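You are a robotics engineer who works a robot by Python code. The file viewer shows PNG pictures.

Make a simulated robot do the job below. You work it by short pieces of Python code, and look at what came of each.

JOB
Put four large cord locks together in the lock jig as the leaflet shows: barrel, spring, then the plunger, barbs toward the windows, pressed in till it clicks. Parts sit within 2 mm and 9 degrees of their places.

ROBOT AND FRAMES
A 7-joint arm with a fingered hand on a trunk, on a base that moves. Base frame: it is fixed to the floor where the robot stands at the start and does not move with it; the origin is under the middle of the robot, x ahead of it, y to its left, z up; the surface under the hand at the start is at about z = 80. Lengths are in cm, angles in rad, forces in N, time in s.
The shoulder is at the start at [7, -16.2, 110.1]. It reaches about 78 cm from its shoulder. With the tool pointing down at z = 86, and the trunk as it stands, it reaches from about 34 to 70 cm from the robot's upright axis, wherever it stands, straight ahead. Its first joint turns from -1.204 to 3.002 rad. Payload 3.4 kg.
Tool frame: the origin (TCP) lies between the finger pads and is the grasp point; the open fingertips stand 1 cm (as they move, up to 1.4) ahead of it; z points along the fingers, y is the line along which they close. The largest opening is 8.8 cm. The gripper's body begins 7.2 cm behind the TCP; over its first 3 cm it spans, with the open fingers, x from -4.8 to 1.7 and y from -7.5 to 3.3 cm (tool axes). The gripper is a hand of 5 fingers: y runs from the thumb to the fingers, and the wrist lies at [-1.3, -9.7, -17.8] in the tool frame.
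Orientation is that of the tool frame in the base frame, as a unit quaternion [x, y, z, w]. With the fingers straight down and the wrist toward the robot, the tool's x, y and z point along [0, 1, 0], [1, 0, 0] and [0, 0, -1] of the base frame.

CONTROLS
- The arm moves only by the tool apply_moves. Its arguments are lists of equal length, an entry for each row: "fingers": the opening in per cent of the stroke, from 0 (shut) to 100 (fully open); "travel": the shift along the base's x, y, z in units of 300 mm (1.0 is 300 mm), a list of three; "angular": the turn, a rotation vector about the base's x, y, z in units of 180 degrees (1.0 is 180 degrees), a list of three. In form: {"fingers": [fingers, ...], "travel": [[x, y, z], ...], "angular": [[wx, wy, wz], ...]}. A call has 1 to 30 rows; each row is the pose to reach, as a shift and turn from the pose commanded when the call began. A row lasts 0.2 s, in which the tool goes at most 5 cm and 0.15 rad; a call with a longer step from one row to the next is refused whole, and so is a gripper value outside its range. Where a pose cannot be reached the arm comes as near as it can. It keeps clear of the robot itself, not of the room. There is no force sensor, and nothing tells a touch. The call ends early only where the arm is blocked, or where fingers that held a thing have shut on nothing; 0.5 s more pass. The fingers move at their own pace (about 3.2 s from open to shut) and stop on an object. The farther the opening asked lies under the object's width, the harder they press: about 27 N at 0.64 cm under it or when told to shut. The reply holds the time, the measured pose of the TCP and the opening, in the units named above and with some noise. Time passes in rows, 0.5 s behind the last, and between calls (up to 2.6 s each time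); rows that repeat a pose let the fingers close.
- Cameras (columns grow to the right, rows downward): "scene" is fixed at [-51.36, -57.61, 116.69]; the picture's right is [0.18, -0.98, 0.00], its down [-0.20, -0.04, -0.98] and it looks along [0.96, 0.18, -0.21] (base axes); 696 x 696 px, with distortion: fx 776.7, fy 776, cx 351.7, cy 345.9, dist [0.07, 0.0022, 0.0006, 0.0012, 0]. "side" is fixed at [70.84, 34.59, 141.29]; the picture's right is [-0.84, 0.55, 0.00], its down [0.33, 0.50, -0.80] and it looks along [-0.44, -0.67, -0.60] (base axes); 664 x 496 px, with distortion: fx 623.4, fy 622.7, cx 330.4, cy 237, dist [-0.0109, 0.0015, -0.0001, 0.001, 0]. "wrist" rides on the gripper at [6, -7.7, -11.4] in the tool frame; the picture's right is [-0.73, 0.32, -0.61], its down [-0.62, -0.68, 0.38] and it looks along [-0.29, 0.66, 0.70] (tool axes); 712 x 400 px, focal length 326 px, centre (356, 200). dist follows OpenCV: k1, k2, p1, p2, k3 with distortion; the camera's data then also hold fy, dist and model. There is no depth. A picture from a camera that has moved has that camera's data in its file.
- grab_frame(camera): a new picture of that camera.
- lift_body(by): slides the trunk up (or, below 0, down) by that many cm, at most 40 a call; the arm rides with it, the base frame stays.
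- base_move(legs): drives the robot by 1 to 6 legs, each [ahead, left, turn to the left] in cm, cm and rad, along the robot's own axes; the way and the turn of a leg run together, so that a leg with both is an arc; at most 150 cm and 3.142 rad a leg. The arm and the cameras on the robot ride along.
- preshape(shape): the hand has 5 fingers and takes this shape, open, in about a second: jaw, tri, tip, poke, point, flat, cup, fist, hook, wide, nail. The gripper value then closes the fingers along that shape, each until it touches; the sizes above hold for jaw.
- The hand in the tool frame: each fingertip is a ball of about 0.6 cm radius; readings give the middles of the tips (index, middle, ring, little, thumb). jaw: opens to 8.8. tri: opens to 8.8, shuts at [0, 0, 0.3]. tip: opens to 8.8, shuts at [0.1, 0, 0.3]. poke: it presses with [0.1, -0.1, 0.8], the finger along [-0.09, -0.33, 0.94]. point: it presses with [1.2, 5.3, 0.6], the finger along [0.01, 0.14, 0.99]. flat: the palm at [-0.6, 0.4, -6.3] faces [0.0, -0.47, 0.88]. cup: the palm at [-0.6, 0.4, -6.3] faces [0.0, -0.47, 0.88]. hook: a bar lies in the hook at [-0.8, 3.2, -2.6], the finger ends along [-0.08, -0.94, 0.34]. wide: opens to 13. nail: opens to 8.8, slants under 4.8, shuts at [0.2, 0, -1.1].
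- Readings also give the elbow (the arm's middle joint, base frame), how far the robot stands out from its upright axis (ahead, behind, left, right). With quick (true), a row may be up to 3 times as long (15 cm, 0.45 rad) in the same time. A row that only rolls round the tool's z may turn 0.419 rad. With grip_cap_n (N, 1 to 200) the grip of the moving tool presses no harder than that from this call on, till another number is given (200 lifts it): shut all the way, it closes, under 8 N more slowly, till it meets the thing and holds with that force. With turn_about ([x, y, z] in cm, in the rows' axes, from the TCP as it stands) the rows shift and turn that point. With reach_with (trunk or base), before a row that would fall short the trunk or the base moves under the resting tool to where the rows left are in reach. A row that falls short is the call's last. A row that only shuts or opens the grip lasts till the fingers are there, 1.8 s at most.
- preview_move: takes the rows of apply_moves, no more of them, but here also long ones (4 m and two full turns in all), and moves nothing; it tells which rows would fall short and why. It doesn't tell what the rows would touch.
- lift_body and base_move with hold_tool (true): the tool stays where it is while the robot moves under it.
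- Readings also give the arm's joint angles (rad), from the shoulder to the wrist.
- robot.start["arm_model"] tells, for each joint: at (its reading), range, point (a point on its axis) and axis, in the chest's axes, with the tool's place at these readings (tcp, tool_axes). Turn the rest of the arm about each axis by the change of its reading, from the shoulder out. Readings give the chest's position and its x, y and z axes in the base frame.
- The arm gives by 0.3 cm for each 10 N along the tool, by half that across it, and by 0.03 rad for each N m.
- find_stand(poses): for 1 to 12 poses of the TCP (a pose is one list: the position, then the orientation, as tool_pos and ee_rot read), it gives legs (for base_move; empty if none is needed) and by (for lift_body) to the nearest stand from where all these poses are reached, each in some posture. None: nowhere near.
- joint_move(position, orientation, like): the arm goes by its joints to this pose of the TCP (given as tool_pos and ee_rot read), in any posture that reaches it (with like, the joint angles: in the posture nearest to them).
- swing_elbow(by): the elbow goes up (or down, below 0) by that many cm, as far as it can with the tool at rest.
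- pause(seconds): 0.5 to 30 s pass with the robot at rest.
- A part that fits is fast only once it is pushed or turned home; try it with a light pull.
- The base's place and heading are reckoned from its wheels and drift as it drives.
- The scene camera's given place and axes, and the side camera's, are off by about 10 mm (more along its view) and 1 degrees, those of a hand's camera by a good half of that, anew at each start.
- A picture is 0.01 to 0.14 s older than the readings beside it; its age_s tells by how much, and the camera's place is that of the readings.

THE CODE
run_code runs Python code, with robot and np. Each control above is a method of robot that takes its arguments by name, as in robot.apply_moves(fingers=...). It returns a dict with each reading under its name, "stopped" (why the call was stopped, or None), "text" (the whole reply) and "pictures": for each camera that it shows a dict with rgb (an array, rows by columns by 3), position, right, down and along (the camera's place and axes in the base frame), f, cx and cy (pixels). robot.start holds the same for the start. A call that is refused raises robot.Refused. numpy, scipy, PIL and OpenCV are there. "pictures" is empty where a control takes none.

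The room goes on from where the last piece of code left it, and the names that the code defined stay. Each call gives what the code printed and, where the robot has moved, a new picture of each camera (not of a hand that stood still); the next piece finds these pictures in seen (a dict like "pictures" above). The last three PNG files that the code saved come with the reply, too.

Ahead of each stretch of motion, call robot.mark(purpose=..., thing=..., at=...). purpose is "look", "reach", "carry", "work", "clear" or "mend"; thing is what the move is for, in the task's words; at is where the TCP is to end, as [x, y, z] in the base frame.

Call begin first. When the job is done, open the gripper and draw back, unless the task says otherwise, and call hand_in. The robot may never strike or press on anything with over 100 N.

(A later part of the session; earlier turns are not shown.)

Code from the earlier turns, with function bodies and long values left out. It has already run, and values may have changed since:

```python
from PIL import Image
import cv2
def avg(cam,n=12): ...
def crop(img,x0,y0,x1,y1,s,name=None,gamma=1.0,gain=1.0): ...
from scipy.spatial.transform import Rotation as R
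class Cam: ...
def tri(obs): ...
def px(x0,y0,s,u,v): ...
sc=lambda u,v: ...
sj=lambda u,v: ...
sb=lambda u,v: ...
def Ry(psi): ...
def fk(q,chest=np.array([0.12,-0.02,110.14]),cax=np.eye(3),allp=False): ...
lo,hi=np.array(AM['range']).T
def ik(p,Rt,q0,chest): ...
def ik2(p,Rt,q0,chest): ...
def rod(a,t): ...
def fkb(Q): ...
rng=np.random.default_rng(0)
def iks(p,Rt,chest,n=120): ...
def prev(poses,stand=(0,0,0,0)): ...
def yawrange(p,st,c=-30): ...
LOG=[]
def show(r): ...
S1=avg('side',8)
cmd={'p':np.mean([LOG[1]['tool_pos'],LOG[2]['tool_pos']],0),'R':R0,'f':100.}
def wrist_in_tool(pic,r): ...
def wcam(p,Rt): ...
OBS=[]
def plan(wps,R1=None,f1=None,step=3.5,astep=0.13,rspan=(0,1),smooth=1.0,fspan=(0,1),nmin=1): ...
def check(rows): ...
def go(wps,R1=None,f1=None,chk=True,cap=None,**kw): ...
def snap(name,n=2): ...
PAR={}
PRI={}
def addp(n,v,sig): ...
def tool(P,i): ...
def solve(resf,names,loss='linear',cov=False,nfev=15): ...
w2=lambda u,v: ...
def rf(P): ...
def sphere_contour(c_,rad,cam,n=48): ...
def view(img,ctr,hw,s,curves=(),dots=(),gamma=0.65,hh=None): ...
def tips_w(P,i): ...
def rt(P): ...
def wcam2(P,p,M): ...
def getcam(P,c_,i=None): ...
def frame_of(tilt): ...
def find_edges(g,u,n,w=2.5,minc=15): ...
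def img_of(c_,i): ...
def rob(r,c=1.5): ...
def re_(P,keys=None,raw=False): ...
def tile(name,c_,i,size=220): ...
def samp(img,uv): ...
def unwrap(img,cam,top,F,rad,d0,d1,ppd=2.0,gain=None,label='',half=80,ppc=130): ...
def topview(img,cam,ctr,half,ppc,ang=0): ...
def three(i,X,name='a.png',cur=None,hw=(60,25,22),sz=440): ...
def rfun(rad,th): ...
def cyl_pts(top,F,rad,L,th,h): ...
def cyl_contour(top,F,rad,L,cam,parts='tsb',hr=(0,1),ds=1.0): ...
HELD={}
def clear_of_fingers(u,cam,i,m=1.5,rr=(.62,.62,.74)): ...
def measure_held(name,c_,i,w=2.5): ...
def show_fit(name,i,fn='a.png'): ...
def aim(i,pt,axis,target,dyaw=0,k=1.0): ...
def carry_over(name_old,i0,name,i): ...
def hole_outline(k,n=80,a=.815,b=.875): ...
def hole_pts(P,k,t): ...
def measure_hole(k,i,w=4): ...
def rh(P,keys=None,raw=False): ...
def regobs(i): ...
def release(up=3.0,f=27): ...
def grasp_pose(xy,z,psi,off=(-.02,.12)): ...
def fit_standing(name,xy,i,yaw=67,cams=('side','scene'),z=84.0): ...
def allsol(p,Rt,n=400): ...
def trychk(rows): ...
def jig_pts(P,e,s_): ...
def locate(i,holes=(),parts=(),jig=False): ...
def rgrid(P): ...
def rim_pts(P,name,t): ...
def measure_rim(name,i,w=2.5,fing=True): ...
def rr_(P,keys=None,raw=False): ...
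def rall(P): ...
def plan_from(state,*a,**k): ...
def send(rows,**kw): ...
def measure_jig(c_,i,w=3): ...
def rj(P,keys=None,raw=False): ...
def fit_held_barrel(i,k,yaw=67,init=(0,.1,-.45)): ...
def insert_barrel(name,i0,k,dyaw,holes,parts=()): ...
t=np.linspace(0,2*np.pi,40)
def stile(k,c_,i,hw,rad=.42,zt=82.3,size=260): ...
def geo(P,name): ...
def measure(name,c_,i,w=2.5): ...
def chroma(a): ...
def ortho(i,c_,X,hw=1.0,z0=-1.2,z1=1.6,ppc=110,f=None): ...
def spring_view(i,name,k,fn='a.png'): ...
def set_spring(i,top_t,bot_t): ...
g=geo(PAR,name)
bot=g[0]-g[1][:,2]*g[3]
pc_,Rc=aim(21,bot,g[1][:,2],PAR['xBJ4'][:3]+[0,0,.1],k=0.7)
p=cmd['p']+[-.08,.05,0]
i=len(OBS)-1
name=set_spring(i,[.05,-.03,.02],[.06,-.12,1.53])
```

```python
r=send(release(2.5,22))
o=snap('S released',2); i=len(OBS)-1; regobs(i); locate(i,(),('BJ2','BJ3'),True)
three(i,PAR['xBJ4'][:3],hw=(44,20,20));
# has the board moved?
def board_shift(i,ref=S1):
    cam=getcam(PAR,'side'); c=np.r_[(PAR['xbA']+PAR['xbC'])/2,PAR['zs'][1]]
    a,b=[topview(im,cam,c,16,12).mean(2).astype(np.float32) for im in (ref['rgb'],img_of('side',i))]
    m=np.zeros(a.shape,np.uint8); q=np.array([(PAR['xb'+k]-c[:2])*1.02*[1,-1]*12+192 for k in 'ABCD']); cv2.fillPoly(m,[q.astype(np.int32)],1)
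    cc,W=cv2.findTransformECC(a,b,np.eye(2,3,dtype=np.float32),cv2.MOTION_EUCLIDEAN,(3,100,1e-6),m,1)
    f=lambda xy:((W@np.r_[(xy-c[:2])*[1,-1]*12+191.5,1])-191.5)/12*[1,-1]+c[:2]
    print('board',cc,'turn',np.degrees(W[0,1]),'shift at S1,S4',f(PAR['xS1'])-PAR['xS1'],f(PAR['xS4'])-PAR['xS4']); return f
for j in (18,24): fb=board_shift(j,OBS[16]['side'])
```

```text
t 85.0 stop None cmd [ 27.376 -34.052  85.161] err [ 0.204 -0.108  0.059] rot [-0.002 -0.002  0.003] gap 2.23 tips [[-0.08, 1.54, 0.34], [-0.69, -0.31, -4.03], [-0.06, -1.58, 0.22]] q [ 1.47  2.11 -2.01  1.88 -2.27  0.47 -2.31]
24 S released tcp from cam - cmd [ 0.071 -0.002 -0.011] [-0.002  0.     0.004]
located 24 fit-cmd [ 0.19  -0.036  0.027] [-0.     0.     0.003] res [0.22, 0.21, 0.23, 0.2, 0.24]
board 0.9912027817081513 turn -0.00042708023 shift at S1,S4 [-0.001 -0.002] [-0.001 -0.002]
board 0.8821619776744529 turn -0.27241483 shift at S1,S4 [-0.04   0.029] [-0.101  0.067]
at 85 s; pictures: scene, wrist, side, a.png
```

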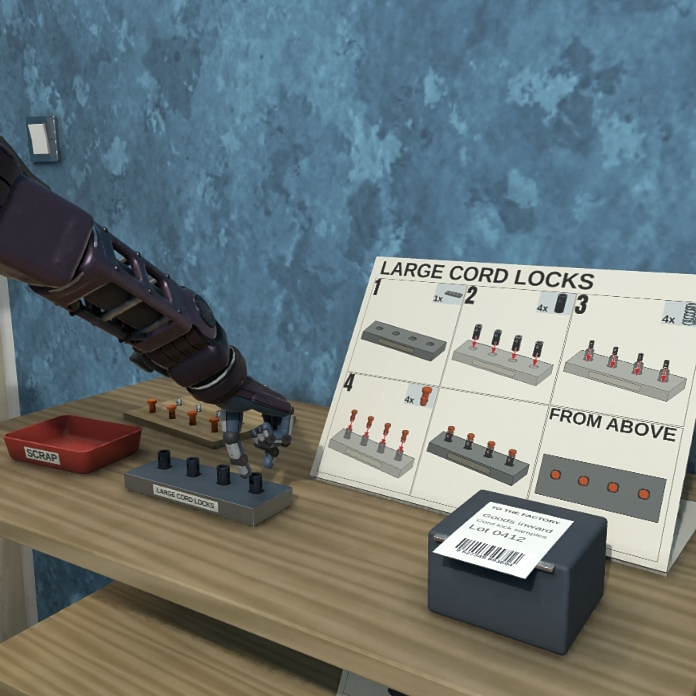

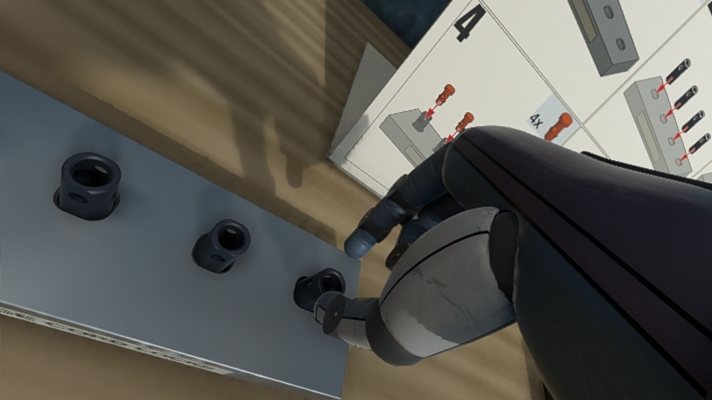

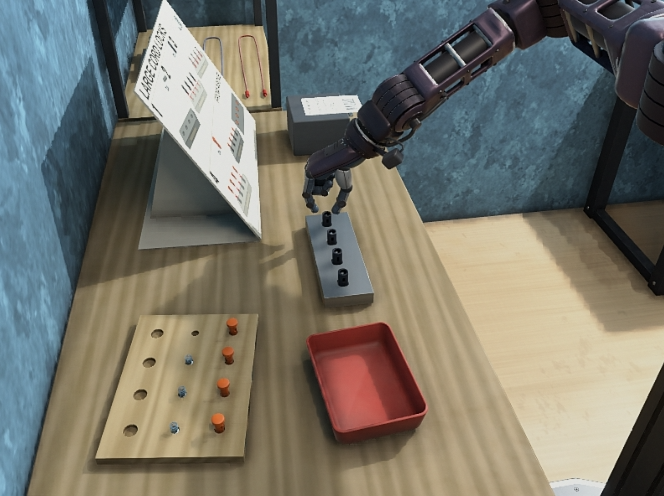

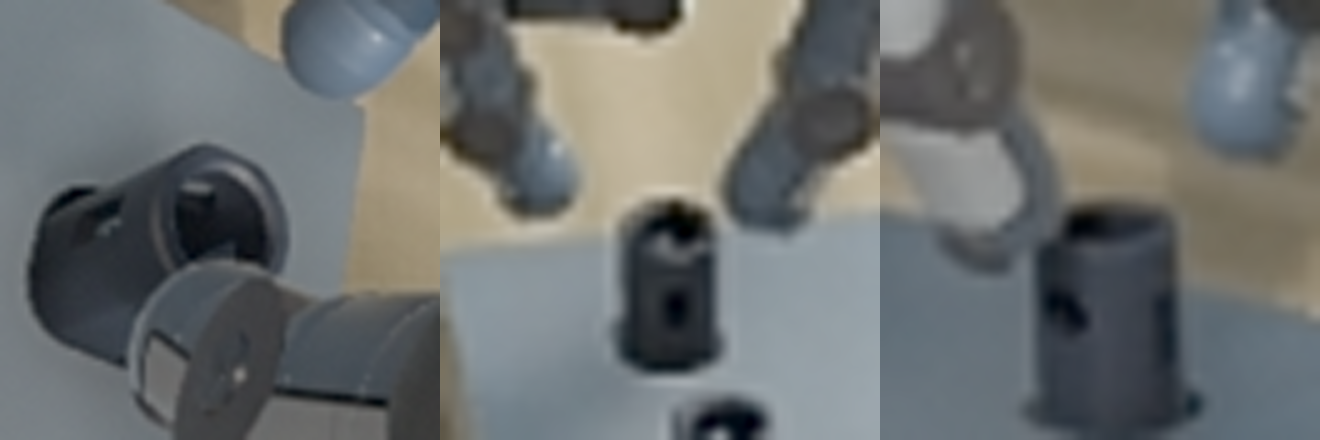

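```python
for n in ['xS1','xS2','xS3','xS4','xP1','xP2','xP3','xP4','xbA','xbB','xbC','xbD']: addp(n,fb(PAR[n]),.05)
CO=np.array([0.03,-.02,0.1])
def reach_spring(k,psi=-35,parts=()):
    pg,Rg=grasp_pose(PAR[f'xS{k}'],82.2,psi,off=(.05,-.08))
    robot.mark(purpose='reach',thing='spring',at=[float(a) for a in pg])
    rows=plan([cmd['p']+[0,0,2.2],pg+[0,0,4.6],pg],Rg,22,smooth=1.0,rspan=(0.05,.8)); check(rows); send(rows)
    snap(f'S{k} around',1); i=len(OBS)-1; regobs(i); locate(i,(),parts)
    for it in range(2):
        measure(f'S{k}','wrist',i,3); solve(lambda P:re_(P,[(f'S{k}','wrist',i)]),[f'xS{k}'],nfev=5)
    p,M=tool(PAR,i); e=M.T@(geo(PAR,f'S{k}')[0]-p); print('top in tool',e)
    return i,e
def take_spring(e,k,psi=-35,parts=()):
    d=e-[.05,-.07,0.0]; assert np.linalg.norm(d)<.35
    pgr=cmd['p']+cmd['R'].apply(d)
    rows=([(pgr,cmd['R'],22)] if np.linalg.norm(d)>.08 else []); pgr=pgr if rows else cmd['p'].copy()
    hx=PAR[f'xBJ{k}'][:2]; Rh=Ry(psi)*R.from_rotvec([-.04,0,0]); ph=np.r_[hx,84.1+.5]-Rh.apply([.06,-.12,1.53])-[.05,-.05,.03]
    rows2=plan_from((pgr,cmd['R'],0),[pgr+[0,0,4.6],ph+[0,0,2.2],ph],Rh,0,smooth=.9,rspan=(.15,.8)); check(rows2)
    send(rows+[(pgr,cmd['R'],0)],grip_cap_n=5)
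    robot.mark(purpose='carry',thing='spring',at=[*map(float,hx),85.15])
    send(rows2)
    snap(f'S over BJ{k}',2); i=len(OBS)-1; regobs(i); locate(i,(),parts,True)
    name=set_spring(i,[.05,-.03,.02],[.06,-.12,1.53]); spring_view(i,name,k); return i
i,e=reach_spring(3,parts=('S1','S2','P2'))
i=take_spring(e,3,parts=('BJ1','BJ2'))
```

```text
t 88.3 stop None cmd [ 57.    -19.578  82.1  ] err [0.13  0.128 0.05 ] rot [ 0.003 -0.001  0.   ] gap 2.26 tips [[-0.08, 1.54, 0.34], [-0.69, -0.31, -4.03], [-0.06, -1.58, 0.22]] q [ 1.46  1.12 -1.99  1.48 -2.34  0.81 -1.69]
25 S3 around tcp from cam - cmd [0.17  0.148 0.03 ] [ 0.    -0.001 -0.   ]
located 25 fit-cmd [0.206 0.154 0.075] [ 0.001 -0.001 -0.002] res [0.25, 0.17, 0.1]
top in tool [-0.187 -0.153 -0.036]
t 90.1 stop None cmd [ 56.797 -19.724  82.136] err [ 0.083  0.154 -0.086] rot [ 0.003 -0.001  0.   ] gap 1.32 tips [[0.11, 0.82, 0.24], [-0.7, -0.32, -4.57], [0.0, -0.77, 0.18]] q [ 1.46  1.13 -1.99  1.49 -2.34  0.81 -1.69]
t 92.5 stop stopped in row 9: the held thing left the tool; the commanded pose is now the measured one cmd [ 29.287 -29.619  86.104] err [7.803 2.649 1.696] rot [0.004 0.005 0.001] gap 0.0 tips [[0.11, 0.32, 0.32], [-0.82, -0.26, -4.23], [0.01, -0.49, 0.18]] q [ 1.59  1.89 -1.99  2.04 -2.43  0.82 -1.98]
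t: 92.5
tool_pos: [37.09, -26.97, 87.8]
ee_rot: [0.886, 0.462, 0.008, 0.015]
finger_gap: 0.0
shape: tip
fingertips: [[0.11, 0.32, 0.32], [-0.82, -0.26, -4.23], [-2.12, -0.56, -4.91], [-2.99, -0.75, -5.46], [0.01, -0.49, 0.18]]
joint angles: [1.588, 1.894, -1.988, 2.042, -2.428, 0.822, -1.984]
elbow: [3.56, -23.39, 115.11]
joints allow a turn about the tool's z of: [0.698, -0.349]
trunk travel left (down, up): [-64.8, 29.2]
robot x, y, heading: [3.94, 22.8, -0.005]
stands out: [36.7, 26.1, 26.1, 54.9]
chest position: [3.78, 22.52, 116.1]
chest axes: [[1.0, -0.0003, 0.0001], [0.0003, 1.0, 0.0025], [-0.0001, -0.0025, 1.0]]
stopped in row 9: the held thing left the tool; the commanded pose is now the measured one
Traceback (most recent call last):
  File "code56", line 25, in <module>
    i=take_spring(e,3,parts=('BJ1','BJ2'))
  File "code56", line 21, in take_spring
    send(rows2)
    ~~~~^^^^^^^
  File "code40", line 4, in send
    r=_send(rows,**kw)
  File "code13", line 15, in send
    if r['stopped']: print(r['text']); raise RuntimeError('stopped')
                                       ^^^^^^^^^^^^^^^^^^^^^^^^^^^^^
RuntimeError: stopped
at 92 s; pictures: scene, wrist, side
```

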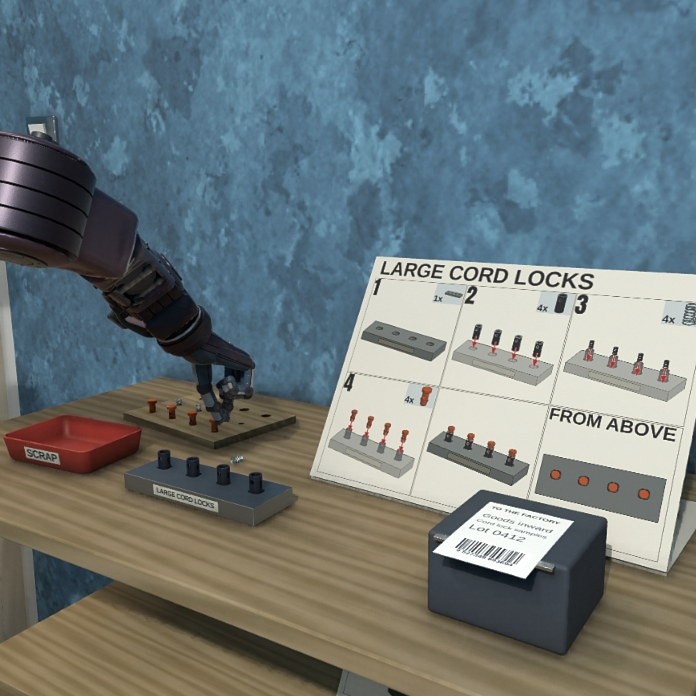

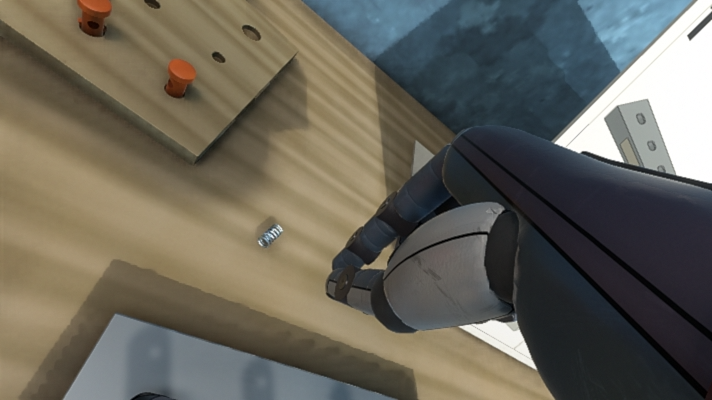

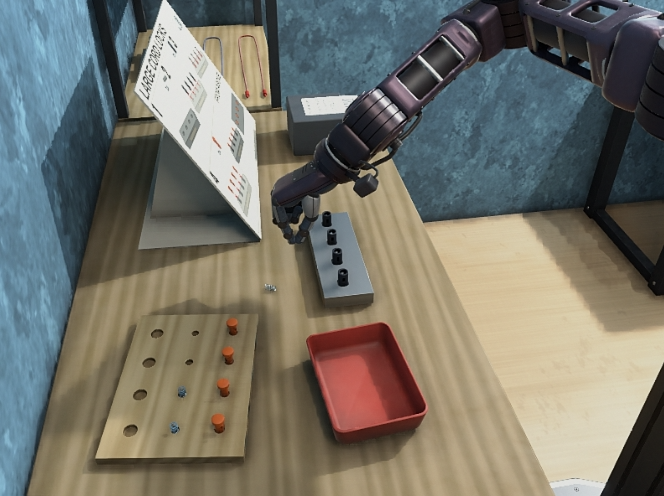

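```python
r=LOG[-1]; cmd.update(p=np.array(r['tool_pos']),R=R.from_quat(r['ee_rot']),f=0.); r['cmd']=dict(cmd)
CO=np.zeros(3)
o=snap('dropped',4); i=len(OBS)-1; regobs(i); locate(i,(),('P3','P4'),True)
fb=board_shift(i,OBS[24]['side'])
X,res=tri([(getcam(PAR,'wrist',i),np.array([270.5,235.])),(getcam(PAR,'side'),np.array([269.5,287.])),(getcam(PAR,'scene'),np.array([237.5,460.]))]); print(X,res)
a=three(i,X,None,hw=(22,11,11),sz=330)
tv=[np.clip(topview(img_of(c_,i),getcam(PAR,c_,i),X,1.5,110)*1.3,0,255).astype(np.uint8).copy() for c_ in ('wrist','side')]
for v in tv: cv2.drawMarker(v,(165,165),(0,255,0),0,16)
Image.fromarray(a).save('a.png'); Image.fromarray(np.hstack(tv)).save('b.png')
g=geo(PAR,'S3'); three(25,g[0]-[0,0,.3],'c.png',hw=(55,20,18),sz=330,cur=[cyl_pts(*g,t,t*0+h) for h in (0,1)]);
```

```text
26 dropped tcp from cam - cmd [-0.022 -0.098 -0.137] [0.    0.003 0.001]
located 26 fit-cmd [-0.043  0.002 -0.091] [0.    0.002 0.001] res [0.13, 0.09, 0.12, 0.28]
board 0.8739455518746049 turn -0.0011810603 shift at S1,S4 [0.009 0.011] [0.008 0.011]
[ 41.46  -27.323  80.266] [array([1. , 0.4]), array([-0.2,  0.3]), array([-0.4, -0.1])]
at 92 s; pictures: a.png, b.png, c.png
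```

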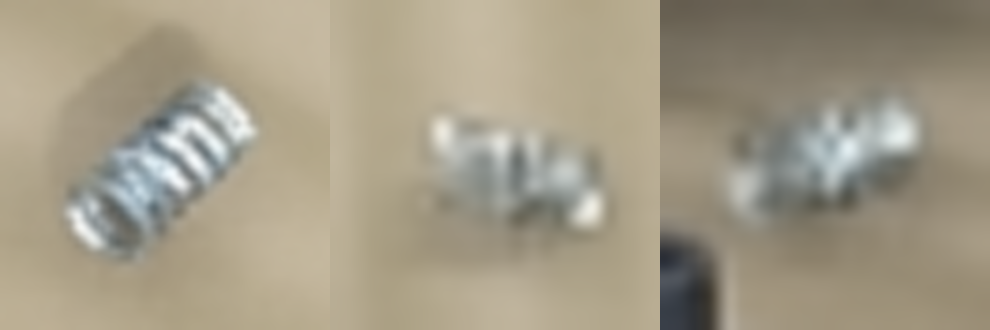

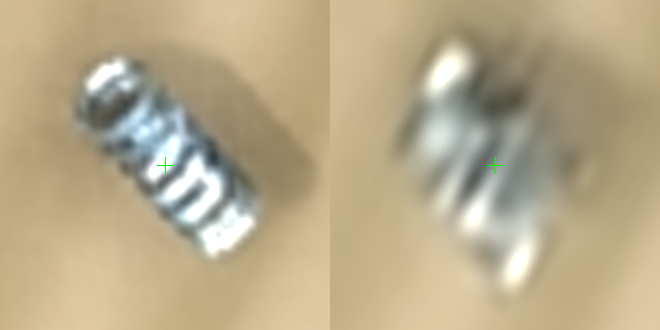

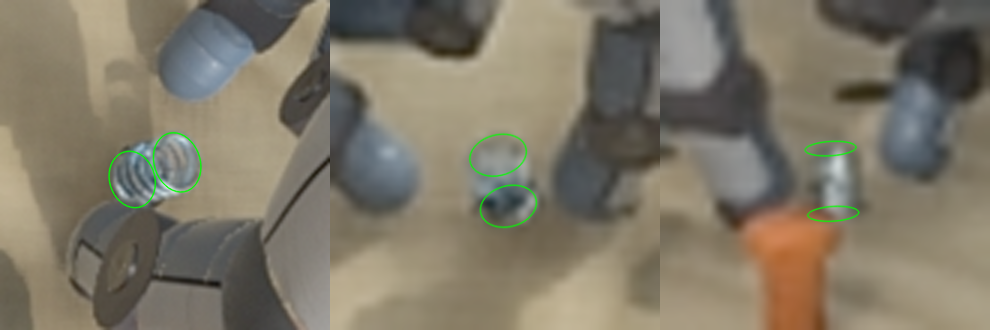

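```python
XS=X.copy()
def Ryr(psi,roll): return Ry(psi)*R.from_rotvec([0,np.radians(roll),0])   # roll>0 lifts tool +x
print(Ryr(0,70).as_matrix().T)
cs_=getcam(PAR,'side'); print('box',[cs_.atz(np.array(u,float),79.9) for u in ((293,155),(349,152))],'tray',[cs_.atz(np.array(u,float),84) for u in ((307,337),(385,323))])
def summ(p,Rt,lab,n=5):
    Q,E=allsol(np.array(p,float),Rt,500); m=(Q[:,2]<0.3)&(Q[:,0]>-.7); Q=Q[m];E=E[m]; print(lab,len(Q))
    for sg in (1,-1):
        m=np.where(Q[:,5]*sg>0)[0]
        if len(m):
            m=m[np.argsort(Q[m,0])]
            for j in m[np.linspace(0,len(m)-1,3).astype(int)]: print('    ',Q[j].round(2),E[j].round(0))
for psi,roll in ((42,0),(42,-15),(-138,0),(-138,-15)): summ(XS,Ryr(psi,roll),f'pick {psi} {roll}')
for psi in (-110,-90,-65,-40): summ(np.r_[PAR['xh3'],85.5],Ryr(psi,72),f'place {psi}')
```

```text
[[ 0.     0.342  0.94 ]
 [ 1.     0.     0.   ]
 [ 0.     0.94  -0.342]]
box [array([ 18.952, -59.34 ,  79.9  ]), array([  9.114, -54.408,  79.9  ])] tray [array([ 43.757, -12.832,  84.   ]), array([34.183, -9.558, 84.   ])]
pick 42 0 122
     [-0.07  1.17  0.04  1.14 -1.28  1.16  1.8 ] [ 13. -22. 104.]
     [ 0.29  1.42 -0.78  1.14 -0.74  0.9   1.6 ] [ 15. -24. 110.]
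     [ 1.71  1.4  -2.57  1.14 -0.19  0.79  1.31] [ 18. -24. 115.]
     [-0.07  1.2  -0.02  1.14  1.92 -1.13 -1.36] [ 13. -22. 105.]
     [ 0.63  1.45 -1.21  1.14  2.53 -0.86 -1.6 ] [ 15. -24. 112.]
     [ 1.6   1.42 -2.4   1.14  2.86 -0.8  -1.79] [ 18. -24. 114.]
pick 42 -15 121
     [-0.68  1.43  0.15  1.42 -0.86  0.56  1.58] [ 11. -24. 111.]
     [ 0.6   1.58 -1.32  1.42 -0.46  0.45  1.31] [ 13. -24. 114.]
     [ 1.87  1.59 -2.57  1.42 -0.51  0.46  1.34] [ 13. -24. 114.]
     [-0.69  1.44  0.15  1.42  2.29 -0.55 -1.57] [ 11. -24. 111.]
     [ 0.62  1.58 -1.34  1.42  2.68 -0.46 -1.83] [ 13. -24. 114.]
     [ 1.87  1.59 -2.57  1.42  2.63 -0.46 -1.8 ] [ 13. -24. 114.]
pick -138 0 32
     [ 1.61  1.07 -2.36  1.31 -1.66  1.41 -0.45] [ 27. -20. 115.]
     [ 1.71  1.01 -2.57  1.31 -1.55  1.32 -0.45] [ 29. -19. 116.]
     [ 1.71  1.01 -2.57  1.31 -1.55  1.32 -0.45] [ 29. -19. 116.]
     [ 1.61  1.07 -2.36  1.3   1.48 -1.41  2.69] [ 27. -20. 115.]
     [ 1.7   1.01 -2.56  1.3   1.59 -1.33  2.69] [ 29. -19. 116.]
     [ 1.71  1.01 -2.57  1.3   1.59 -1.32  2.69] [ 29. -19. 116.]
pick -138 -15 0
place -110 0
place -90 29
     [ 1.04  1.7  -2.47  1.93  2.23  1.37  1.05] [  8. -24. 115.]
     [ 1.16  1.73 -2.57  1.93  2.22  1.34  1.02] [  7. -24. 115.]
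     [ 2.08  2.56 -2.55  1.93  2.12  0.42  0.27] [-10. -12. 102.]
     [ 0.76  1.67 -2.23  1.93 -0.89 -1.41 -2.06] [  9. -24. 115.]
     [ 1.17  1.73 -2.57  1.93 -0.92 -1.34 -2.12] [  7. -24. 115.]
     [ 2.08  2.57 -2.55  1.93 -1.01 -0.41 -2.89] [-10. -12. 102.]
place -65 81
     [-0.49  1.66 -1.18  1.62  1.83  1.41  1.43] [ 12. -25. 116.]
     [ 0.63  1.67 -2.18  1.62  1.74  1.29  1.4 ] [  9. -24. 116.]
     [ 2.17  2.56 -2.37  1.62 -0.34  0.39  2.61] [ -8. -12. 100.]
     [-0.57  1.66 -1.11  1.62 -1.31 -1.41 -1.71] [ 12. -25. 116.]
     [ 1.91  2.31 -2.56  1.62 -2.36 -0.48 -1.42] [ -7. -17. 107.]
     [ 2.18  2.57 -2.37  1.62  2.79 -0.4  -0.52] [ -8. -12. 100.]
place -40 52
     [-0.4   1.56 -1.17  1.19  1.29  1.41  1.75] [ 11. -24. 113.]
     [ 2.16  2.21 -2.57  1.19 -0.07  0.97  2.41] [ -2. -19. 105.]
     [ 2.45  2.45 -2.26  1.19 -0.75  1.11  2.79] [ -2. -15.  98.]
     [-0.46  1.56 -1.11  1.19 -1.85 -1.41 -1.39] [ 11. -24. 113.]
     [ 2.24  2.29 -2.48  1.19  2.86 -0.98 -0.61] [ -3. -18. 103.]
     [ 2.69  2.57 -2.03  1.19  1.99 -1.32 -0.19] [  1. -12.  94.]
at 92 s; pictures: none, as the robot has not moved
```

```python
def sols(p,Rt,dz=0,n=150,sg=1,base=(0,0)):
    chest=np.array([3.88+base[0],22.55+base[1],116.05+dz]); Mt=Rt.as_matrix()
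    l2=lo.copy();h2=hi.copy(); l2[0]=0.2; h2[2]=-.5; h2[4]=0.5; h2[6]=0.8
    if sg>0: l2[5]=0
    else: h2[5]=0
    Q=rng.uniform(l2,h2,(n,7))
    for it in range(35):
        a,M,A,Pp=fkb(Q); e=np.c_[p-chest-a,20*R.from_matrix(Mt@M.transpose(0,2,1)).as_rotvec()]
        J=np.concatenate([np.cross(A,a[:,None]-Pp),20*A],2).transpose(0,2,1)
        Q=np.clip(Q+np.clip(np.einsum('nji,nj->ni',J,np.linalg.solve(J@J.transpose(0,2,1)+2*np.eye(6),e[...,None])[...,0]),-.4,.4),l2,h2)
    ok=np.linalg.norm(e,axis=1)<0.1
    if not ok.any(): return -1,None,None
    m=np.minimum(Q-lo,hi-Q).min(1); m[~ok]=-1; j=np.argmax(m); return round(float(m[j]),2),Q[j].round(2),(Pp[j,3]+chest).round(0)
for dz in (-12,-6,0,6,12,18):
    print('dz',dz,'pick',[(psi,ro,sols(XS,Ryr(psi,ro),dz)[0]) for psi,ro in ((-138,0),(-138,-10),(-130,-10),(-138,-20))],sols(XS,Ryr(-138,0),dz)[1:])
    for k in (3,1):
        print('    place h',k,[(psi,sols(np.r_[PAR[f'xh{k}'],85.5],Ryr(psi,75),dz,sg=-1)[0],sols(np.r_[PAR[f'xh{k}'],85.5],Ryr(psi,75),dz,sg=1)[0]) for psi in (-160,-140,-120,-100,-80,-60)])
```

```text
dz -12 pick [(-138, 0, -1), (-138, -10, -1), (-130, -10, -1), (-138, -20, -1)] (None, None)
    place h 3 [(-160, -1, -1), (-140, -1, -1), (-120, -1, -1), (-100, 0.18, -1), (-80, 0.4, -1), (-60, 0.47, -1)]
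    place h 1 [(-160, -1, -1), (-140, -1, -1), (-120, -1, -1), (-100, -1, -1), (-80, 0.1, -1), (-60, 0.33, 0.04)]
dz -6 pick [(-138, 0, -1), (-138, -10, -1), (-130, -10, -1), (-138, -20, -1)] (None, None)
    place h 3 [(-160, -1, -1), (-140, -1, -1), (-120, -1, -1), (-100, 0.11, -1), (-80, 0.3, -1), (-60, 0.32, -1)]
    place h 1 [(-160, -1, -1), (-140, -1, -1), (-120, -1, -1), (-100, -1, -1), (-80, 0.15, -1), (-60, 0.39, -1)]
dz 0 pick [(-138, 0, 0.06), (-138, -10, 0.02), (-130, -10, 0.04), (-138, -20, -1)] (array([ 1.67,  1.03, -2.49,  1.3 , -1.59,  1.36, -0.45]), array([ 28., -19., 116.]))
    place h 3 [(-160, -1, -1), (-140, -1, -1), (-120, -1, -1), (-100, -1, -1), (-80, 0.05, -1), (-60, 0.07, -1)]
    place h 1 [(-160, -1, -1), (-140, -1, -1), (-120, -1, -1), (-100, -1, -1), (-80, -1, -1), (-60, 0.16, -1)]
dz 6 pick [(-138, 0, 0.17), (-138, -10, 0.11), (-130, -10, 0.13), (-138, -20, -1)] (array([ 1.43,  0.95, -2.4 ,  1.12, -1.57,  1.25, -0.47]), array([ 30., -17., 117.]))
    place h 3 [(-160, -1, -1), (-140, -1, -1), (-120, -1, -1), (-100, -1, -1), (-80, -1, -1), (-60, -1, -1)]
    place h 1 [(-160, -1, -1), (-140, -1, -1), (-120, -1, -1), (-100, -1, -1), (-80, -1, -1), (-60, 0.06, -1)]
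dz 12 pick [(-138, 0, 0.25), (-138, -10, 0.14), (-130, -10, 0.22), (-138, -20, -1)] (array([ 1.17,  0.82, -2.29,  0.84, -1.51,  1.16, -0.56]), array([ 31., -15., 118.]))
    place h 3 [(-160, -1, -1), (-140, -1, -1), (-120, -1, -1), (-100, -1, -1), (-80, -1, -1), (-60, -1, -1)]
    place h 1 [(-160, -1, -1), (-140, -1, -1), (-120, -1, -1), (-100, -1, -1), (-80, -1, -1), (-60, 0.03, -1)]
dz 18 pick [(-138, 0, -1), (-138, -10, -1), (-130, -10, -1), (-138, -20, -1)] (None, None)
    place h 3 [(-160, -1, -1), (-140, -1, -1), (-120, -1, -1), (-100, -1, -1), (-80, -1, -1), (-60, -1, -1)]
    place h 1 [(-160, -1, -1), (-140, -1, -1), (-120, -1, -1), (-100, -1, -1), (-80, -1, -1), (-60, 0.01, -1)]
at 92 s; pictures: none, as the robot has not moved
```

```python
def sols2(p,Rt,dz=0,n=150):
    chest=np.array([3.88,22.55,116.05+dz]); Mt=Rt.as_matrix()
    l2=lo.copy();h2=hi.copy(); l2[0]=0.2; h2[2]=-.5; l2[4]=-1.5; l2[6]=0; l2[5]=0
    Q=rng.uniform(l2,h2,(n,7))
    for it in range(35):
        a,M,A,Pp=fkb(Q); e=np.c_[p-chest-a,20*R.from_matrix(Mt@M.transpose(0,2,1)).as_rotvec()]
        J=np.concatenate([np.cross(A,a[:,None]-Pp),20*A],2).transpose(0,2,1)
        Q=np.clip(Q+np.clip(np.einsum('nji,nj->ni',J,np.linalg.solve(J@J.transpose(0,2,1)+2*np.eye(6),e[...,None])[...,0]),-.4,.4),l2,h2)
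    ok=np.linalg.norm(e,axis=1)<0.1
    if not ok.any(): return -1,None,None
    m=np.minimum(Q-lo,hi-Q).min(1); m[~ok]=-1; j=np.argmax(m); return round(float(m[j]),2),Q[j].round(2),(Pp[j,3]+chest).round(0)
for ro in (45,58,70):
  for k in (3,):
    print('roll',ro,'hole',k)
    for psi in (-170,-150,-130,-110,-90,-70,-50,-30):
        p=np.r_[PAR[f'xh{k}'],85.5]
        print('  ',psi,'A+',*sols(p,Ryr(psi,ro),0,sg=1),'| A-',*sols(p,Ryr(psi,ro),0,sg=-1),'| B+',*sols2(p,Ryr(psi,ro))[:2])
```

```text
roll 45 hole 3
   -170 A+ -1 None None | A- -1 None None | B+ -1 None
   -150 A+ -1 None None | A- -1 None None | B+ -1 None
   -130 A+ -1 None None | A- -1 None None | B+ -1 None
   -110 A+ -1 None None | A- 0.12 [ 1.09  1.83 -2.09  2.22 -0.06 -1.29 -2.88] [  5. -24. 117.] | B+ -1 None
   -90 A+ -1 None None | A- 0.38 [ 0.27  1.87 -1.58  2.13 -0.48 -1.03 -2.54] [  9. -24. 122.] | B+ 0.21 [ 0.2   1.87 -1.53  2.13  2.65  1.04  0.62]
   -70 A+ 0.18 [ 1.85  2.38 -2.31  1.95 -2.67  0.27 -1.34] [ -9. -16. 108.] | A- 0.56 [ 0.28  1.9  -1.67  1.95 -1.02 -0.84 -2.29] [  9. -24. 123.] | B+ 0.56 [ 0.23  1.9  -1.64  1.95  2.12  0.85  0.86]
   -50 A+ 0.05 [ 2.23  2.51 -2.16  1.71 -1.45  0.71 -2.95] [ -7. -14. 100.] | A- 0.68 [ 0.48  1.88 -1.81  1.71 -1.68 -0.73 -1.91] [  7. -24. 122.] | B+ 0.67 [ 0.58  1.89 -1.88  1.71  1.43  0.69  1.24]
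   -30 A+ -1 None None | A- 0.56 [ 0.61  1.81 -1.86  1.43 -2.3  -0.86 -1.52] [  7. -24. 119.] | B+ 0.59 [ 0.79  1.83 -1.97  1.42  0.75  0.82  1.67]
roll 58 hole 3
   -170 A+ -1 None None | A- -1 None None | B+ -1 None
   -150 A+ -1 None None | A- -1 None None | B+ -1 None
   -130 A+ -1 None None | A- -1 None None | B+ -1 None
   -110 A+ -1 None None | A- 0.02 [ 1.31  1.79 -2.43  2.18 -0.34 -1.4  -2.61] [  6. -24. 115.] | B+ 0.04 [ 1.44  1.83 -2.52  2.18  2.79  1.38  0.48]
   -90 A+ -1 None None | A- 0.32 [ 0.99  1.85 -2.25  2.06 -0.75 -1.08 -2.44] [  4. -24. 118.] | B+ 0.33 [ 0.97  1.85 -2.23  2.05  2.4   1.09  0.71]
   -70 A+ 0.12 [ 1.94  2.44 -2.38  1.84 -2.52  0.   -1.44] [ -9. -15. 106.] | A- 0.46 [ 0.69  1.84 -2.08  1.84 -1.25 -0.96 -2.07] [  6. -24. 120.] | B+ 0.43 [ 0.6   1.82 -2.01  1.84  1.9   0.99  1.09]
   -50 A+ -1 None None | A- 0.46 [ 0.73  1.8  -2.1   1.56 -1.8  -0.96 -1.69] [  7. -24. 118.] | B+ 0.46 [ 0.74  1.8  -2.11  1.56  1.34  0.96  1.46]
   -30 A+ -1 None None | A- 0.28 [ 0.98  1.7  -2.28  1.22 -2.28 -1.13 -1.37] [  8. -24. 116.] | B+ 0.28 [ 0.96  1.7  -2.27  1.22  0.87  1.14  1.77]
roll 70 hole 3
   -170 A+ -1 None None | A- -1 None None | B+ -1 None
   -150 A+ -1 None None | A- -1 None None | B+ -1 None
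   -130 A+ -1 None None | A- -1 None None | B+ -1 None
   -110 A+ -1 None None | A- -1 None None | B+ -1 None
   -90 A+ -1 None None | A- 0.09 [ 1.04  1.73 -2.44  1.95 -0.9  -1.32 -2.15] [  7. -24. 116.] | B+ 0.09 [ 1.03  1.73 -2.43  1.95  2.24  1.33  1.  ]
   -70 A+ -1 None None | A- 0.21 [ 0.84  1.73 -2.32  1.72 -1.33 -1.21 -1.86] [  8. -24. 116.] | B+ 0.21 [ 0.89  1.73 -2.35  1.72  1.81  1.2   1.28]
   -50 A+ -1 None None | A- 0.17 [ 0.9   1.67 -2.39  1.41 -1.75 -1.25 -1.54] [  9. -24. 115.] | B+ 0.17 [ 0.9   1.67 -2.39  1.41  1.39  1.25  1.6 ]
   -30 A+ -1 None None | A- -1 None None | B+ 0.15 [ 2.46  2.28 -2.41  1.01 -0.61  1.26  2.65]
at 92 s; pictures: none, as the robot has not moved
```

```python
robot.mark(purpose='reach',thing='spring',at=[*map(float,PAR['xS2']),82.0])
r=robot.preshape(shape='nail'); show(r); cmd['f']=100.; r['cmd']=dict(cmd); LOG.append(r)
pg,Rg=grasp_pose(PAR['xS2'],84.2,-32,off=(.2,0))
rows=plan([pg+[0,0,3.4],pg],Rg,21,smooth=1.1,fspan=(0,.45),rspan=(0,.8),nmin=13); check(rows); r=send(rows)
o=snap('S2 hover nail',3); i=len(OBS)-1; regobs(i); PRI[f'o{i}'][1][:3]=.12; locate(i,(),('S1','S2','P1'))
T=[]
for c_,hw,s_ in (('wrist',60,4),('side',30,8),('scene',24,10)):
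    cam=getcam(PAR,c_,i); tp=tips_w(PAR,i)[[0,2]]
    T.append(view(OBS[i][c_]['rgb'],cam.proj(tp.mean(0)),hw,s_,[cam.proj(sphere_contour(a,.5,cam)) for a in tp],[cam.proj(tool(PAR,i)[0])]))
Image.fromarray(np.hstack(T)).save('a.png')
```

```text
{'stopped': None, 't': 93.4, 'tool_pos': [37.09, -26.97, 87.81], 'ee_rot': [0.887, 0.461, 0.009, 0.015], 'finger_gap': 7.95, 'fingertips': [[-0.06, 4.62, 0.28], [-0.79, -0.34, -4.01], [-2.15, -0.63, -4.75], [-3.08, -0.71, -5.26], [-0.03, -4.86, 0.15]], 'joint angles': [1.588, 1.892, -1.988, 2.042, -2.426, 0.822, -1.984], 'elbow': [3.56, -23.39, 115.11], 'robot x, y, heading': [3.94, 22.8, -0.005], 'chest position': [3.74, 22.52, 116.1]}
t 96.9 stop None cmd [ 59.456 -15.5    84.2  ] err [0.254 0.09  0.   ] rot [-0.001  0.002 -0.   ] gap 1.79 tips [[0.23, 1.46, -0.95], [-0.7, -0.35, -3.87], [0.21, -1.66, -1.01]] q [ 1.51  1.04 -1.98  1.49 -2.3   0.87 -1.71]
27 S2 hover nail tcp from cam - cmd [ 0.142 -0.034  0.007] [-0.002  0.001  0.   ]
located 27 fit-cmd [ 0.106 -0.032 -0.015] [-0.002  0.002 -0.001] res [0.16, 0.12, 0.09]
at 97 s; pictures: scene, wrist, side, a.png
```

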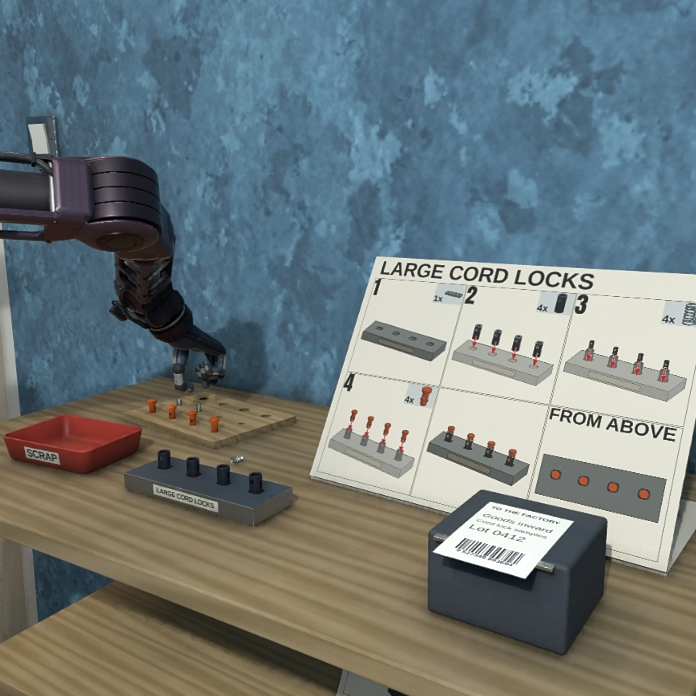

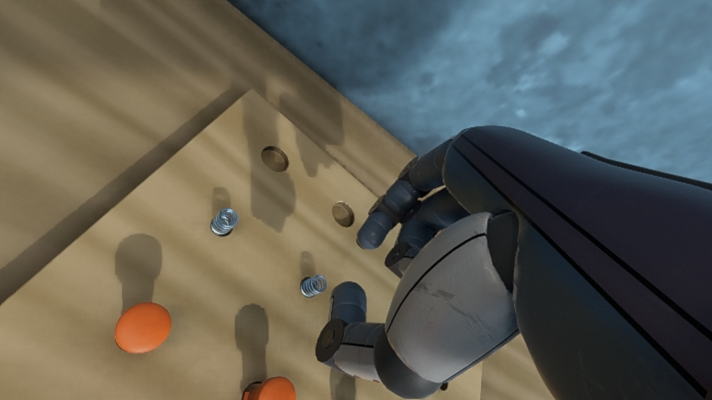

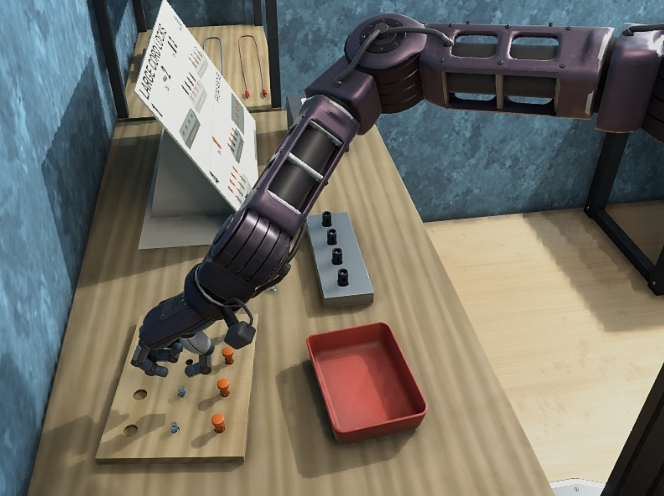

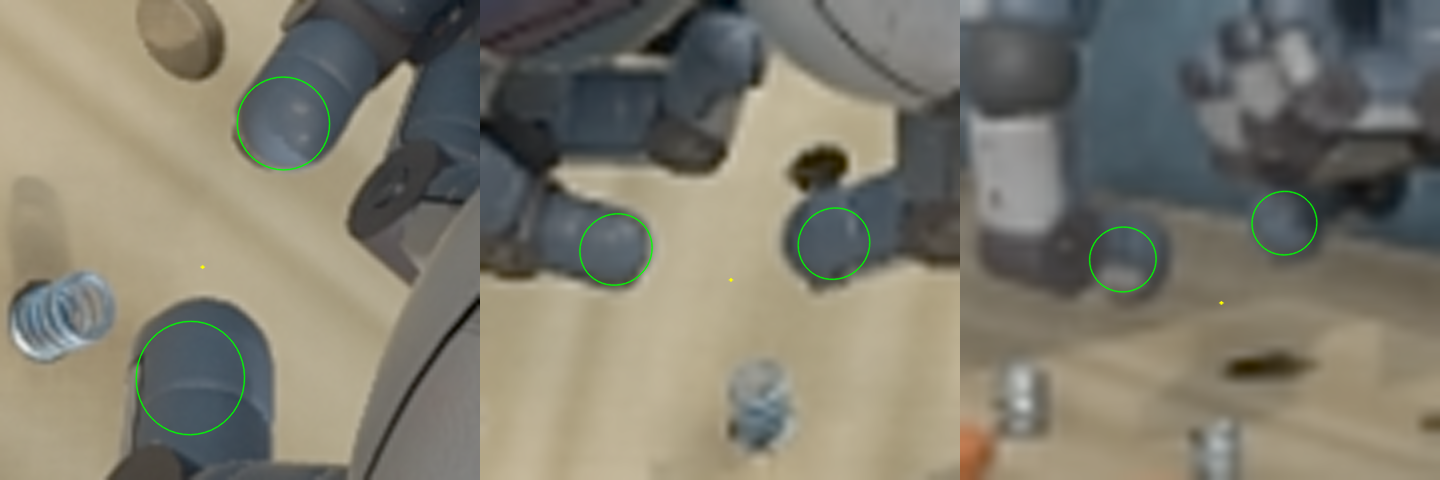

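```python
CO=np.array([.1,-.03,.04])
pg,Rg=grasp_pose(PAR['xS2'],80.85,-48,off=(.22,-.08))
rows=plan([pg],Rg,21,step=1.0,rspan=(0,.5)); check(rows); r=send(rows)
o=snap('S2 around',2); i=len(OBS)-1; regobs(i); locate(i,(),('S1','S2','P1'))
p,M=tool(PAR,i); e=M.T@(geo(PAR,'S2')[0]-p); print('top in tool',e)
def pinch_view(i,name,fn='a.png'):
    T=[]; g=geo(PAR,name)
    for c_,hw,s_ in (('wrist',55,4),('side',22,10),('scene',20,11)):
        cam=getcam(PAR,c_,i); tp=tips_w(PAR,i)[[0,2]]; th,h,u,n=cyl_contour(*g,cam,'tsb')
        T.append(view(OBS[i][c_]['rgb'],cam.proj(tp.mean(0)),hw,s_,[cv2.convexHull(u.astype(np.float32))[:,0]],cam.proj(tp)))
    Image.fromarray(np.hstack(T)).save(fn)
pinch_view(i,'S2')
```

```text
t 98.1 stop None cmd [ 59.352 -15.507  80.81 ] err [ 0.338 -0.083  0.05 ] rot [ 0.005  0.004 -0.001] gap 1.8 tips [[0.23, 1.46, -0.95], [-0.7, -0.35, -3.87], [0.21, -1.66, -1.01]] q [ 1.41  0.94 -1.96  1.4  -2.34  1.01 -1.42]
28 S2 around tcp from cam - cmd [ 0.153 -0.134 -0.049] [ 0.002  0.006 -0.002]
located 28 fit-cmd [ 0.069 -0.131  0.008] [ 0.001  0.005 -0.004] res [0.22, 0.27, 0.15]
top in tool [ 0.306 -0.141 -1.392]
at 98 s; pictures: scene, wrist, side, a.png
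```

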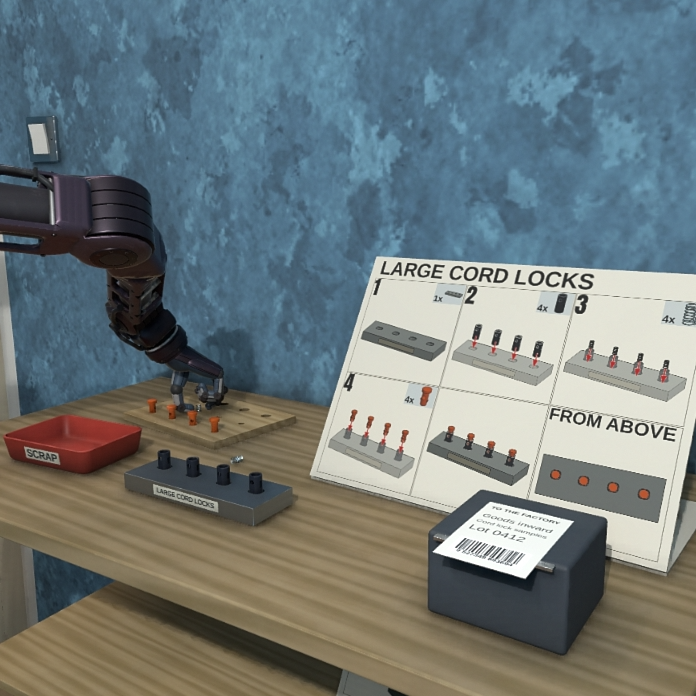

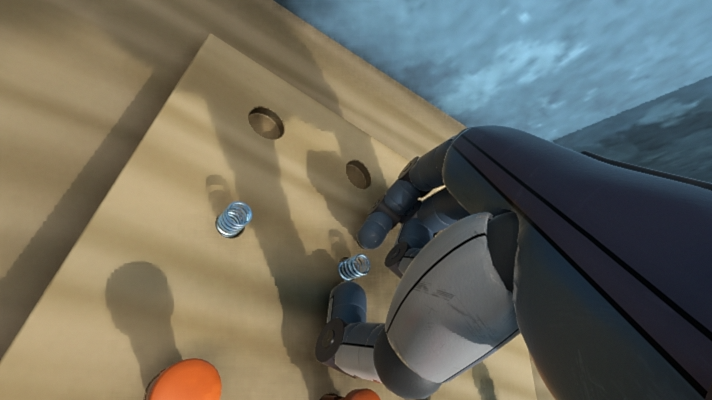

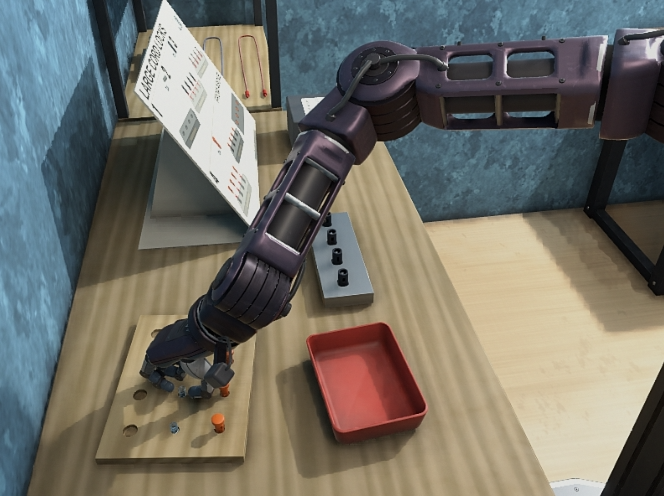

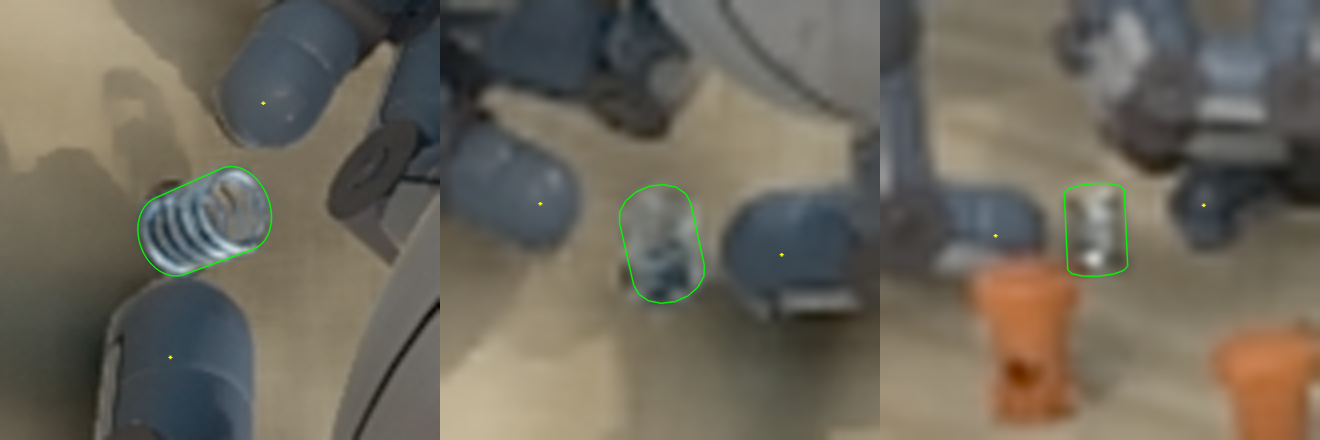

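```python
pgr=cmd['p']+cmd['R'].apply([.08,-.03,.08])
r=send([(pgr,cmd['R'],21),(pgr,cmd['R'],0)],grip_cap_n=5)
o=snap('S2 grip',2); i=len(OBS)-1; regobs(i); locate(i,(),('S1','P1'))
p,M=tool(PAR,i); e=M.T@(geo(PAR,'S2')[0]-p); print('top in tool',e)
pinch_view(i,'S2')
```

```text
t 99.5 stop None cmd [ 59.392 -15.431  80.73 ] err [ 0.188 -0.009  0.01 ] rot [0.001 0.003 0.002] gap 0.54 tips [[0.3, 0.73, -1.06], [-0.75, -0.33, -4.34], [0.21, -0.99, -1.22]] q [ 1.41  0.94 -1.96  1.4  -2.34  1.01 -1.42]
29 S2 grip tcp from cam - cmd [ 0.048 -0.007 -0.008] [ 0.002  0.003 -0.   ]
located 29 fit-cmd [ 0.089 -0.085 -0.048] [ 0.001  0.002 -0.002] res [0.15, 0.12]
top in tool [ 0.182 -0.087 -1.528]
at 100 s; pictures: scene, wrist, side, a.png
```

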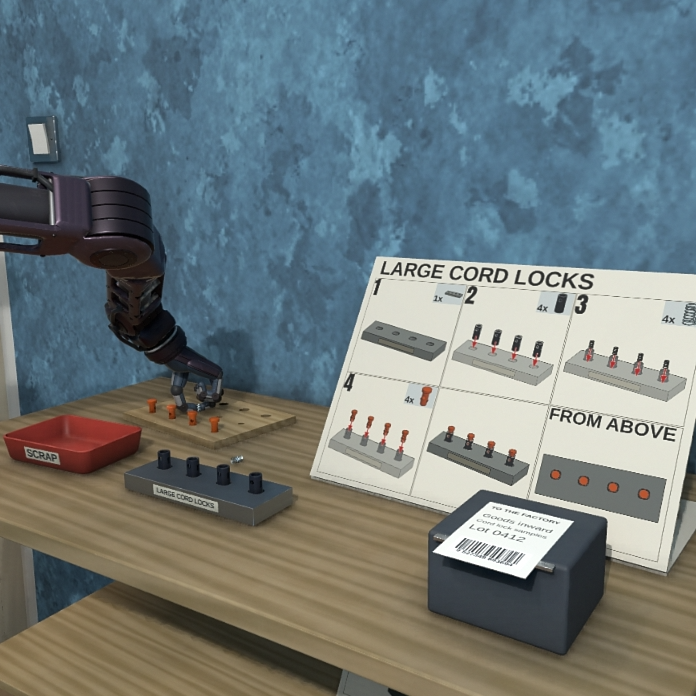

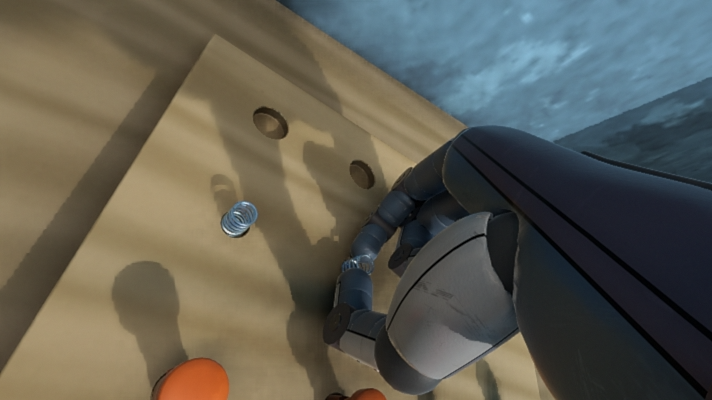

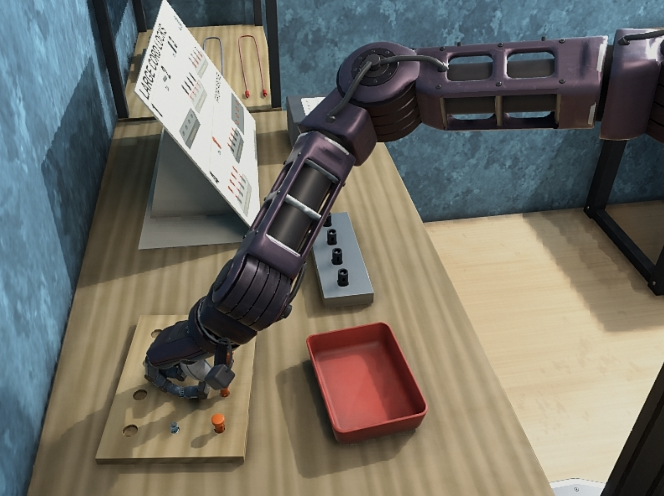

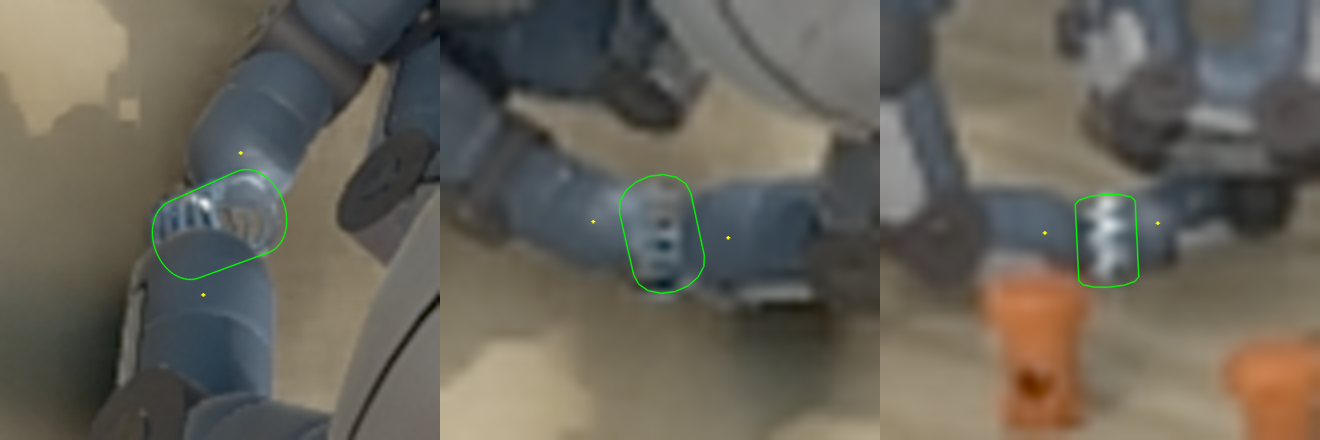

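```python
hx=PAR['xBJ2'][:2]
robot.mark(purpose='carry',thing='spring',at=[*map(float,hx),83.7])
p=cmd['p'].copy(); r=send([(p+[0,0,d],cmd['R'],0) for d in (.25,.6,1.1,1.6)])
o=snap('S2 lifted',2); i=len(OBS)-1; regobs(i); locate(i,(),('S1','P1'))
name=set_spring(i,[.2,-.09,-1.53],[.2,-.09,0]); pinch_view(i,name)
```

```text
t 100.9 stop None cmd [ 59.392 -15.431  82.33 ] err [ 0.238 -0.009 -0.24 ] rot [0.003 0.003 0.002] gap 0.38 tips [[0.25, 0.65, -1.01], [-0.72, -0.13, -4.69], [0.16, -1.07, -1.05]] q [ 1.44  0.96 -1.95  1.43 -2.32  1.04 -1.44]
30 S2 lifted tcp from cam - cmd [ 0.175 -0.014 -0.282] [ 0.002  0.004 -0.001]
located 30 fit-cmd [ 0.203 -0.042 -0.249] [ 0.002  0.004 -0.002] res [0.15, 0.09]
at 101 s; pictures: scene, wrist, side, a.png
```

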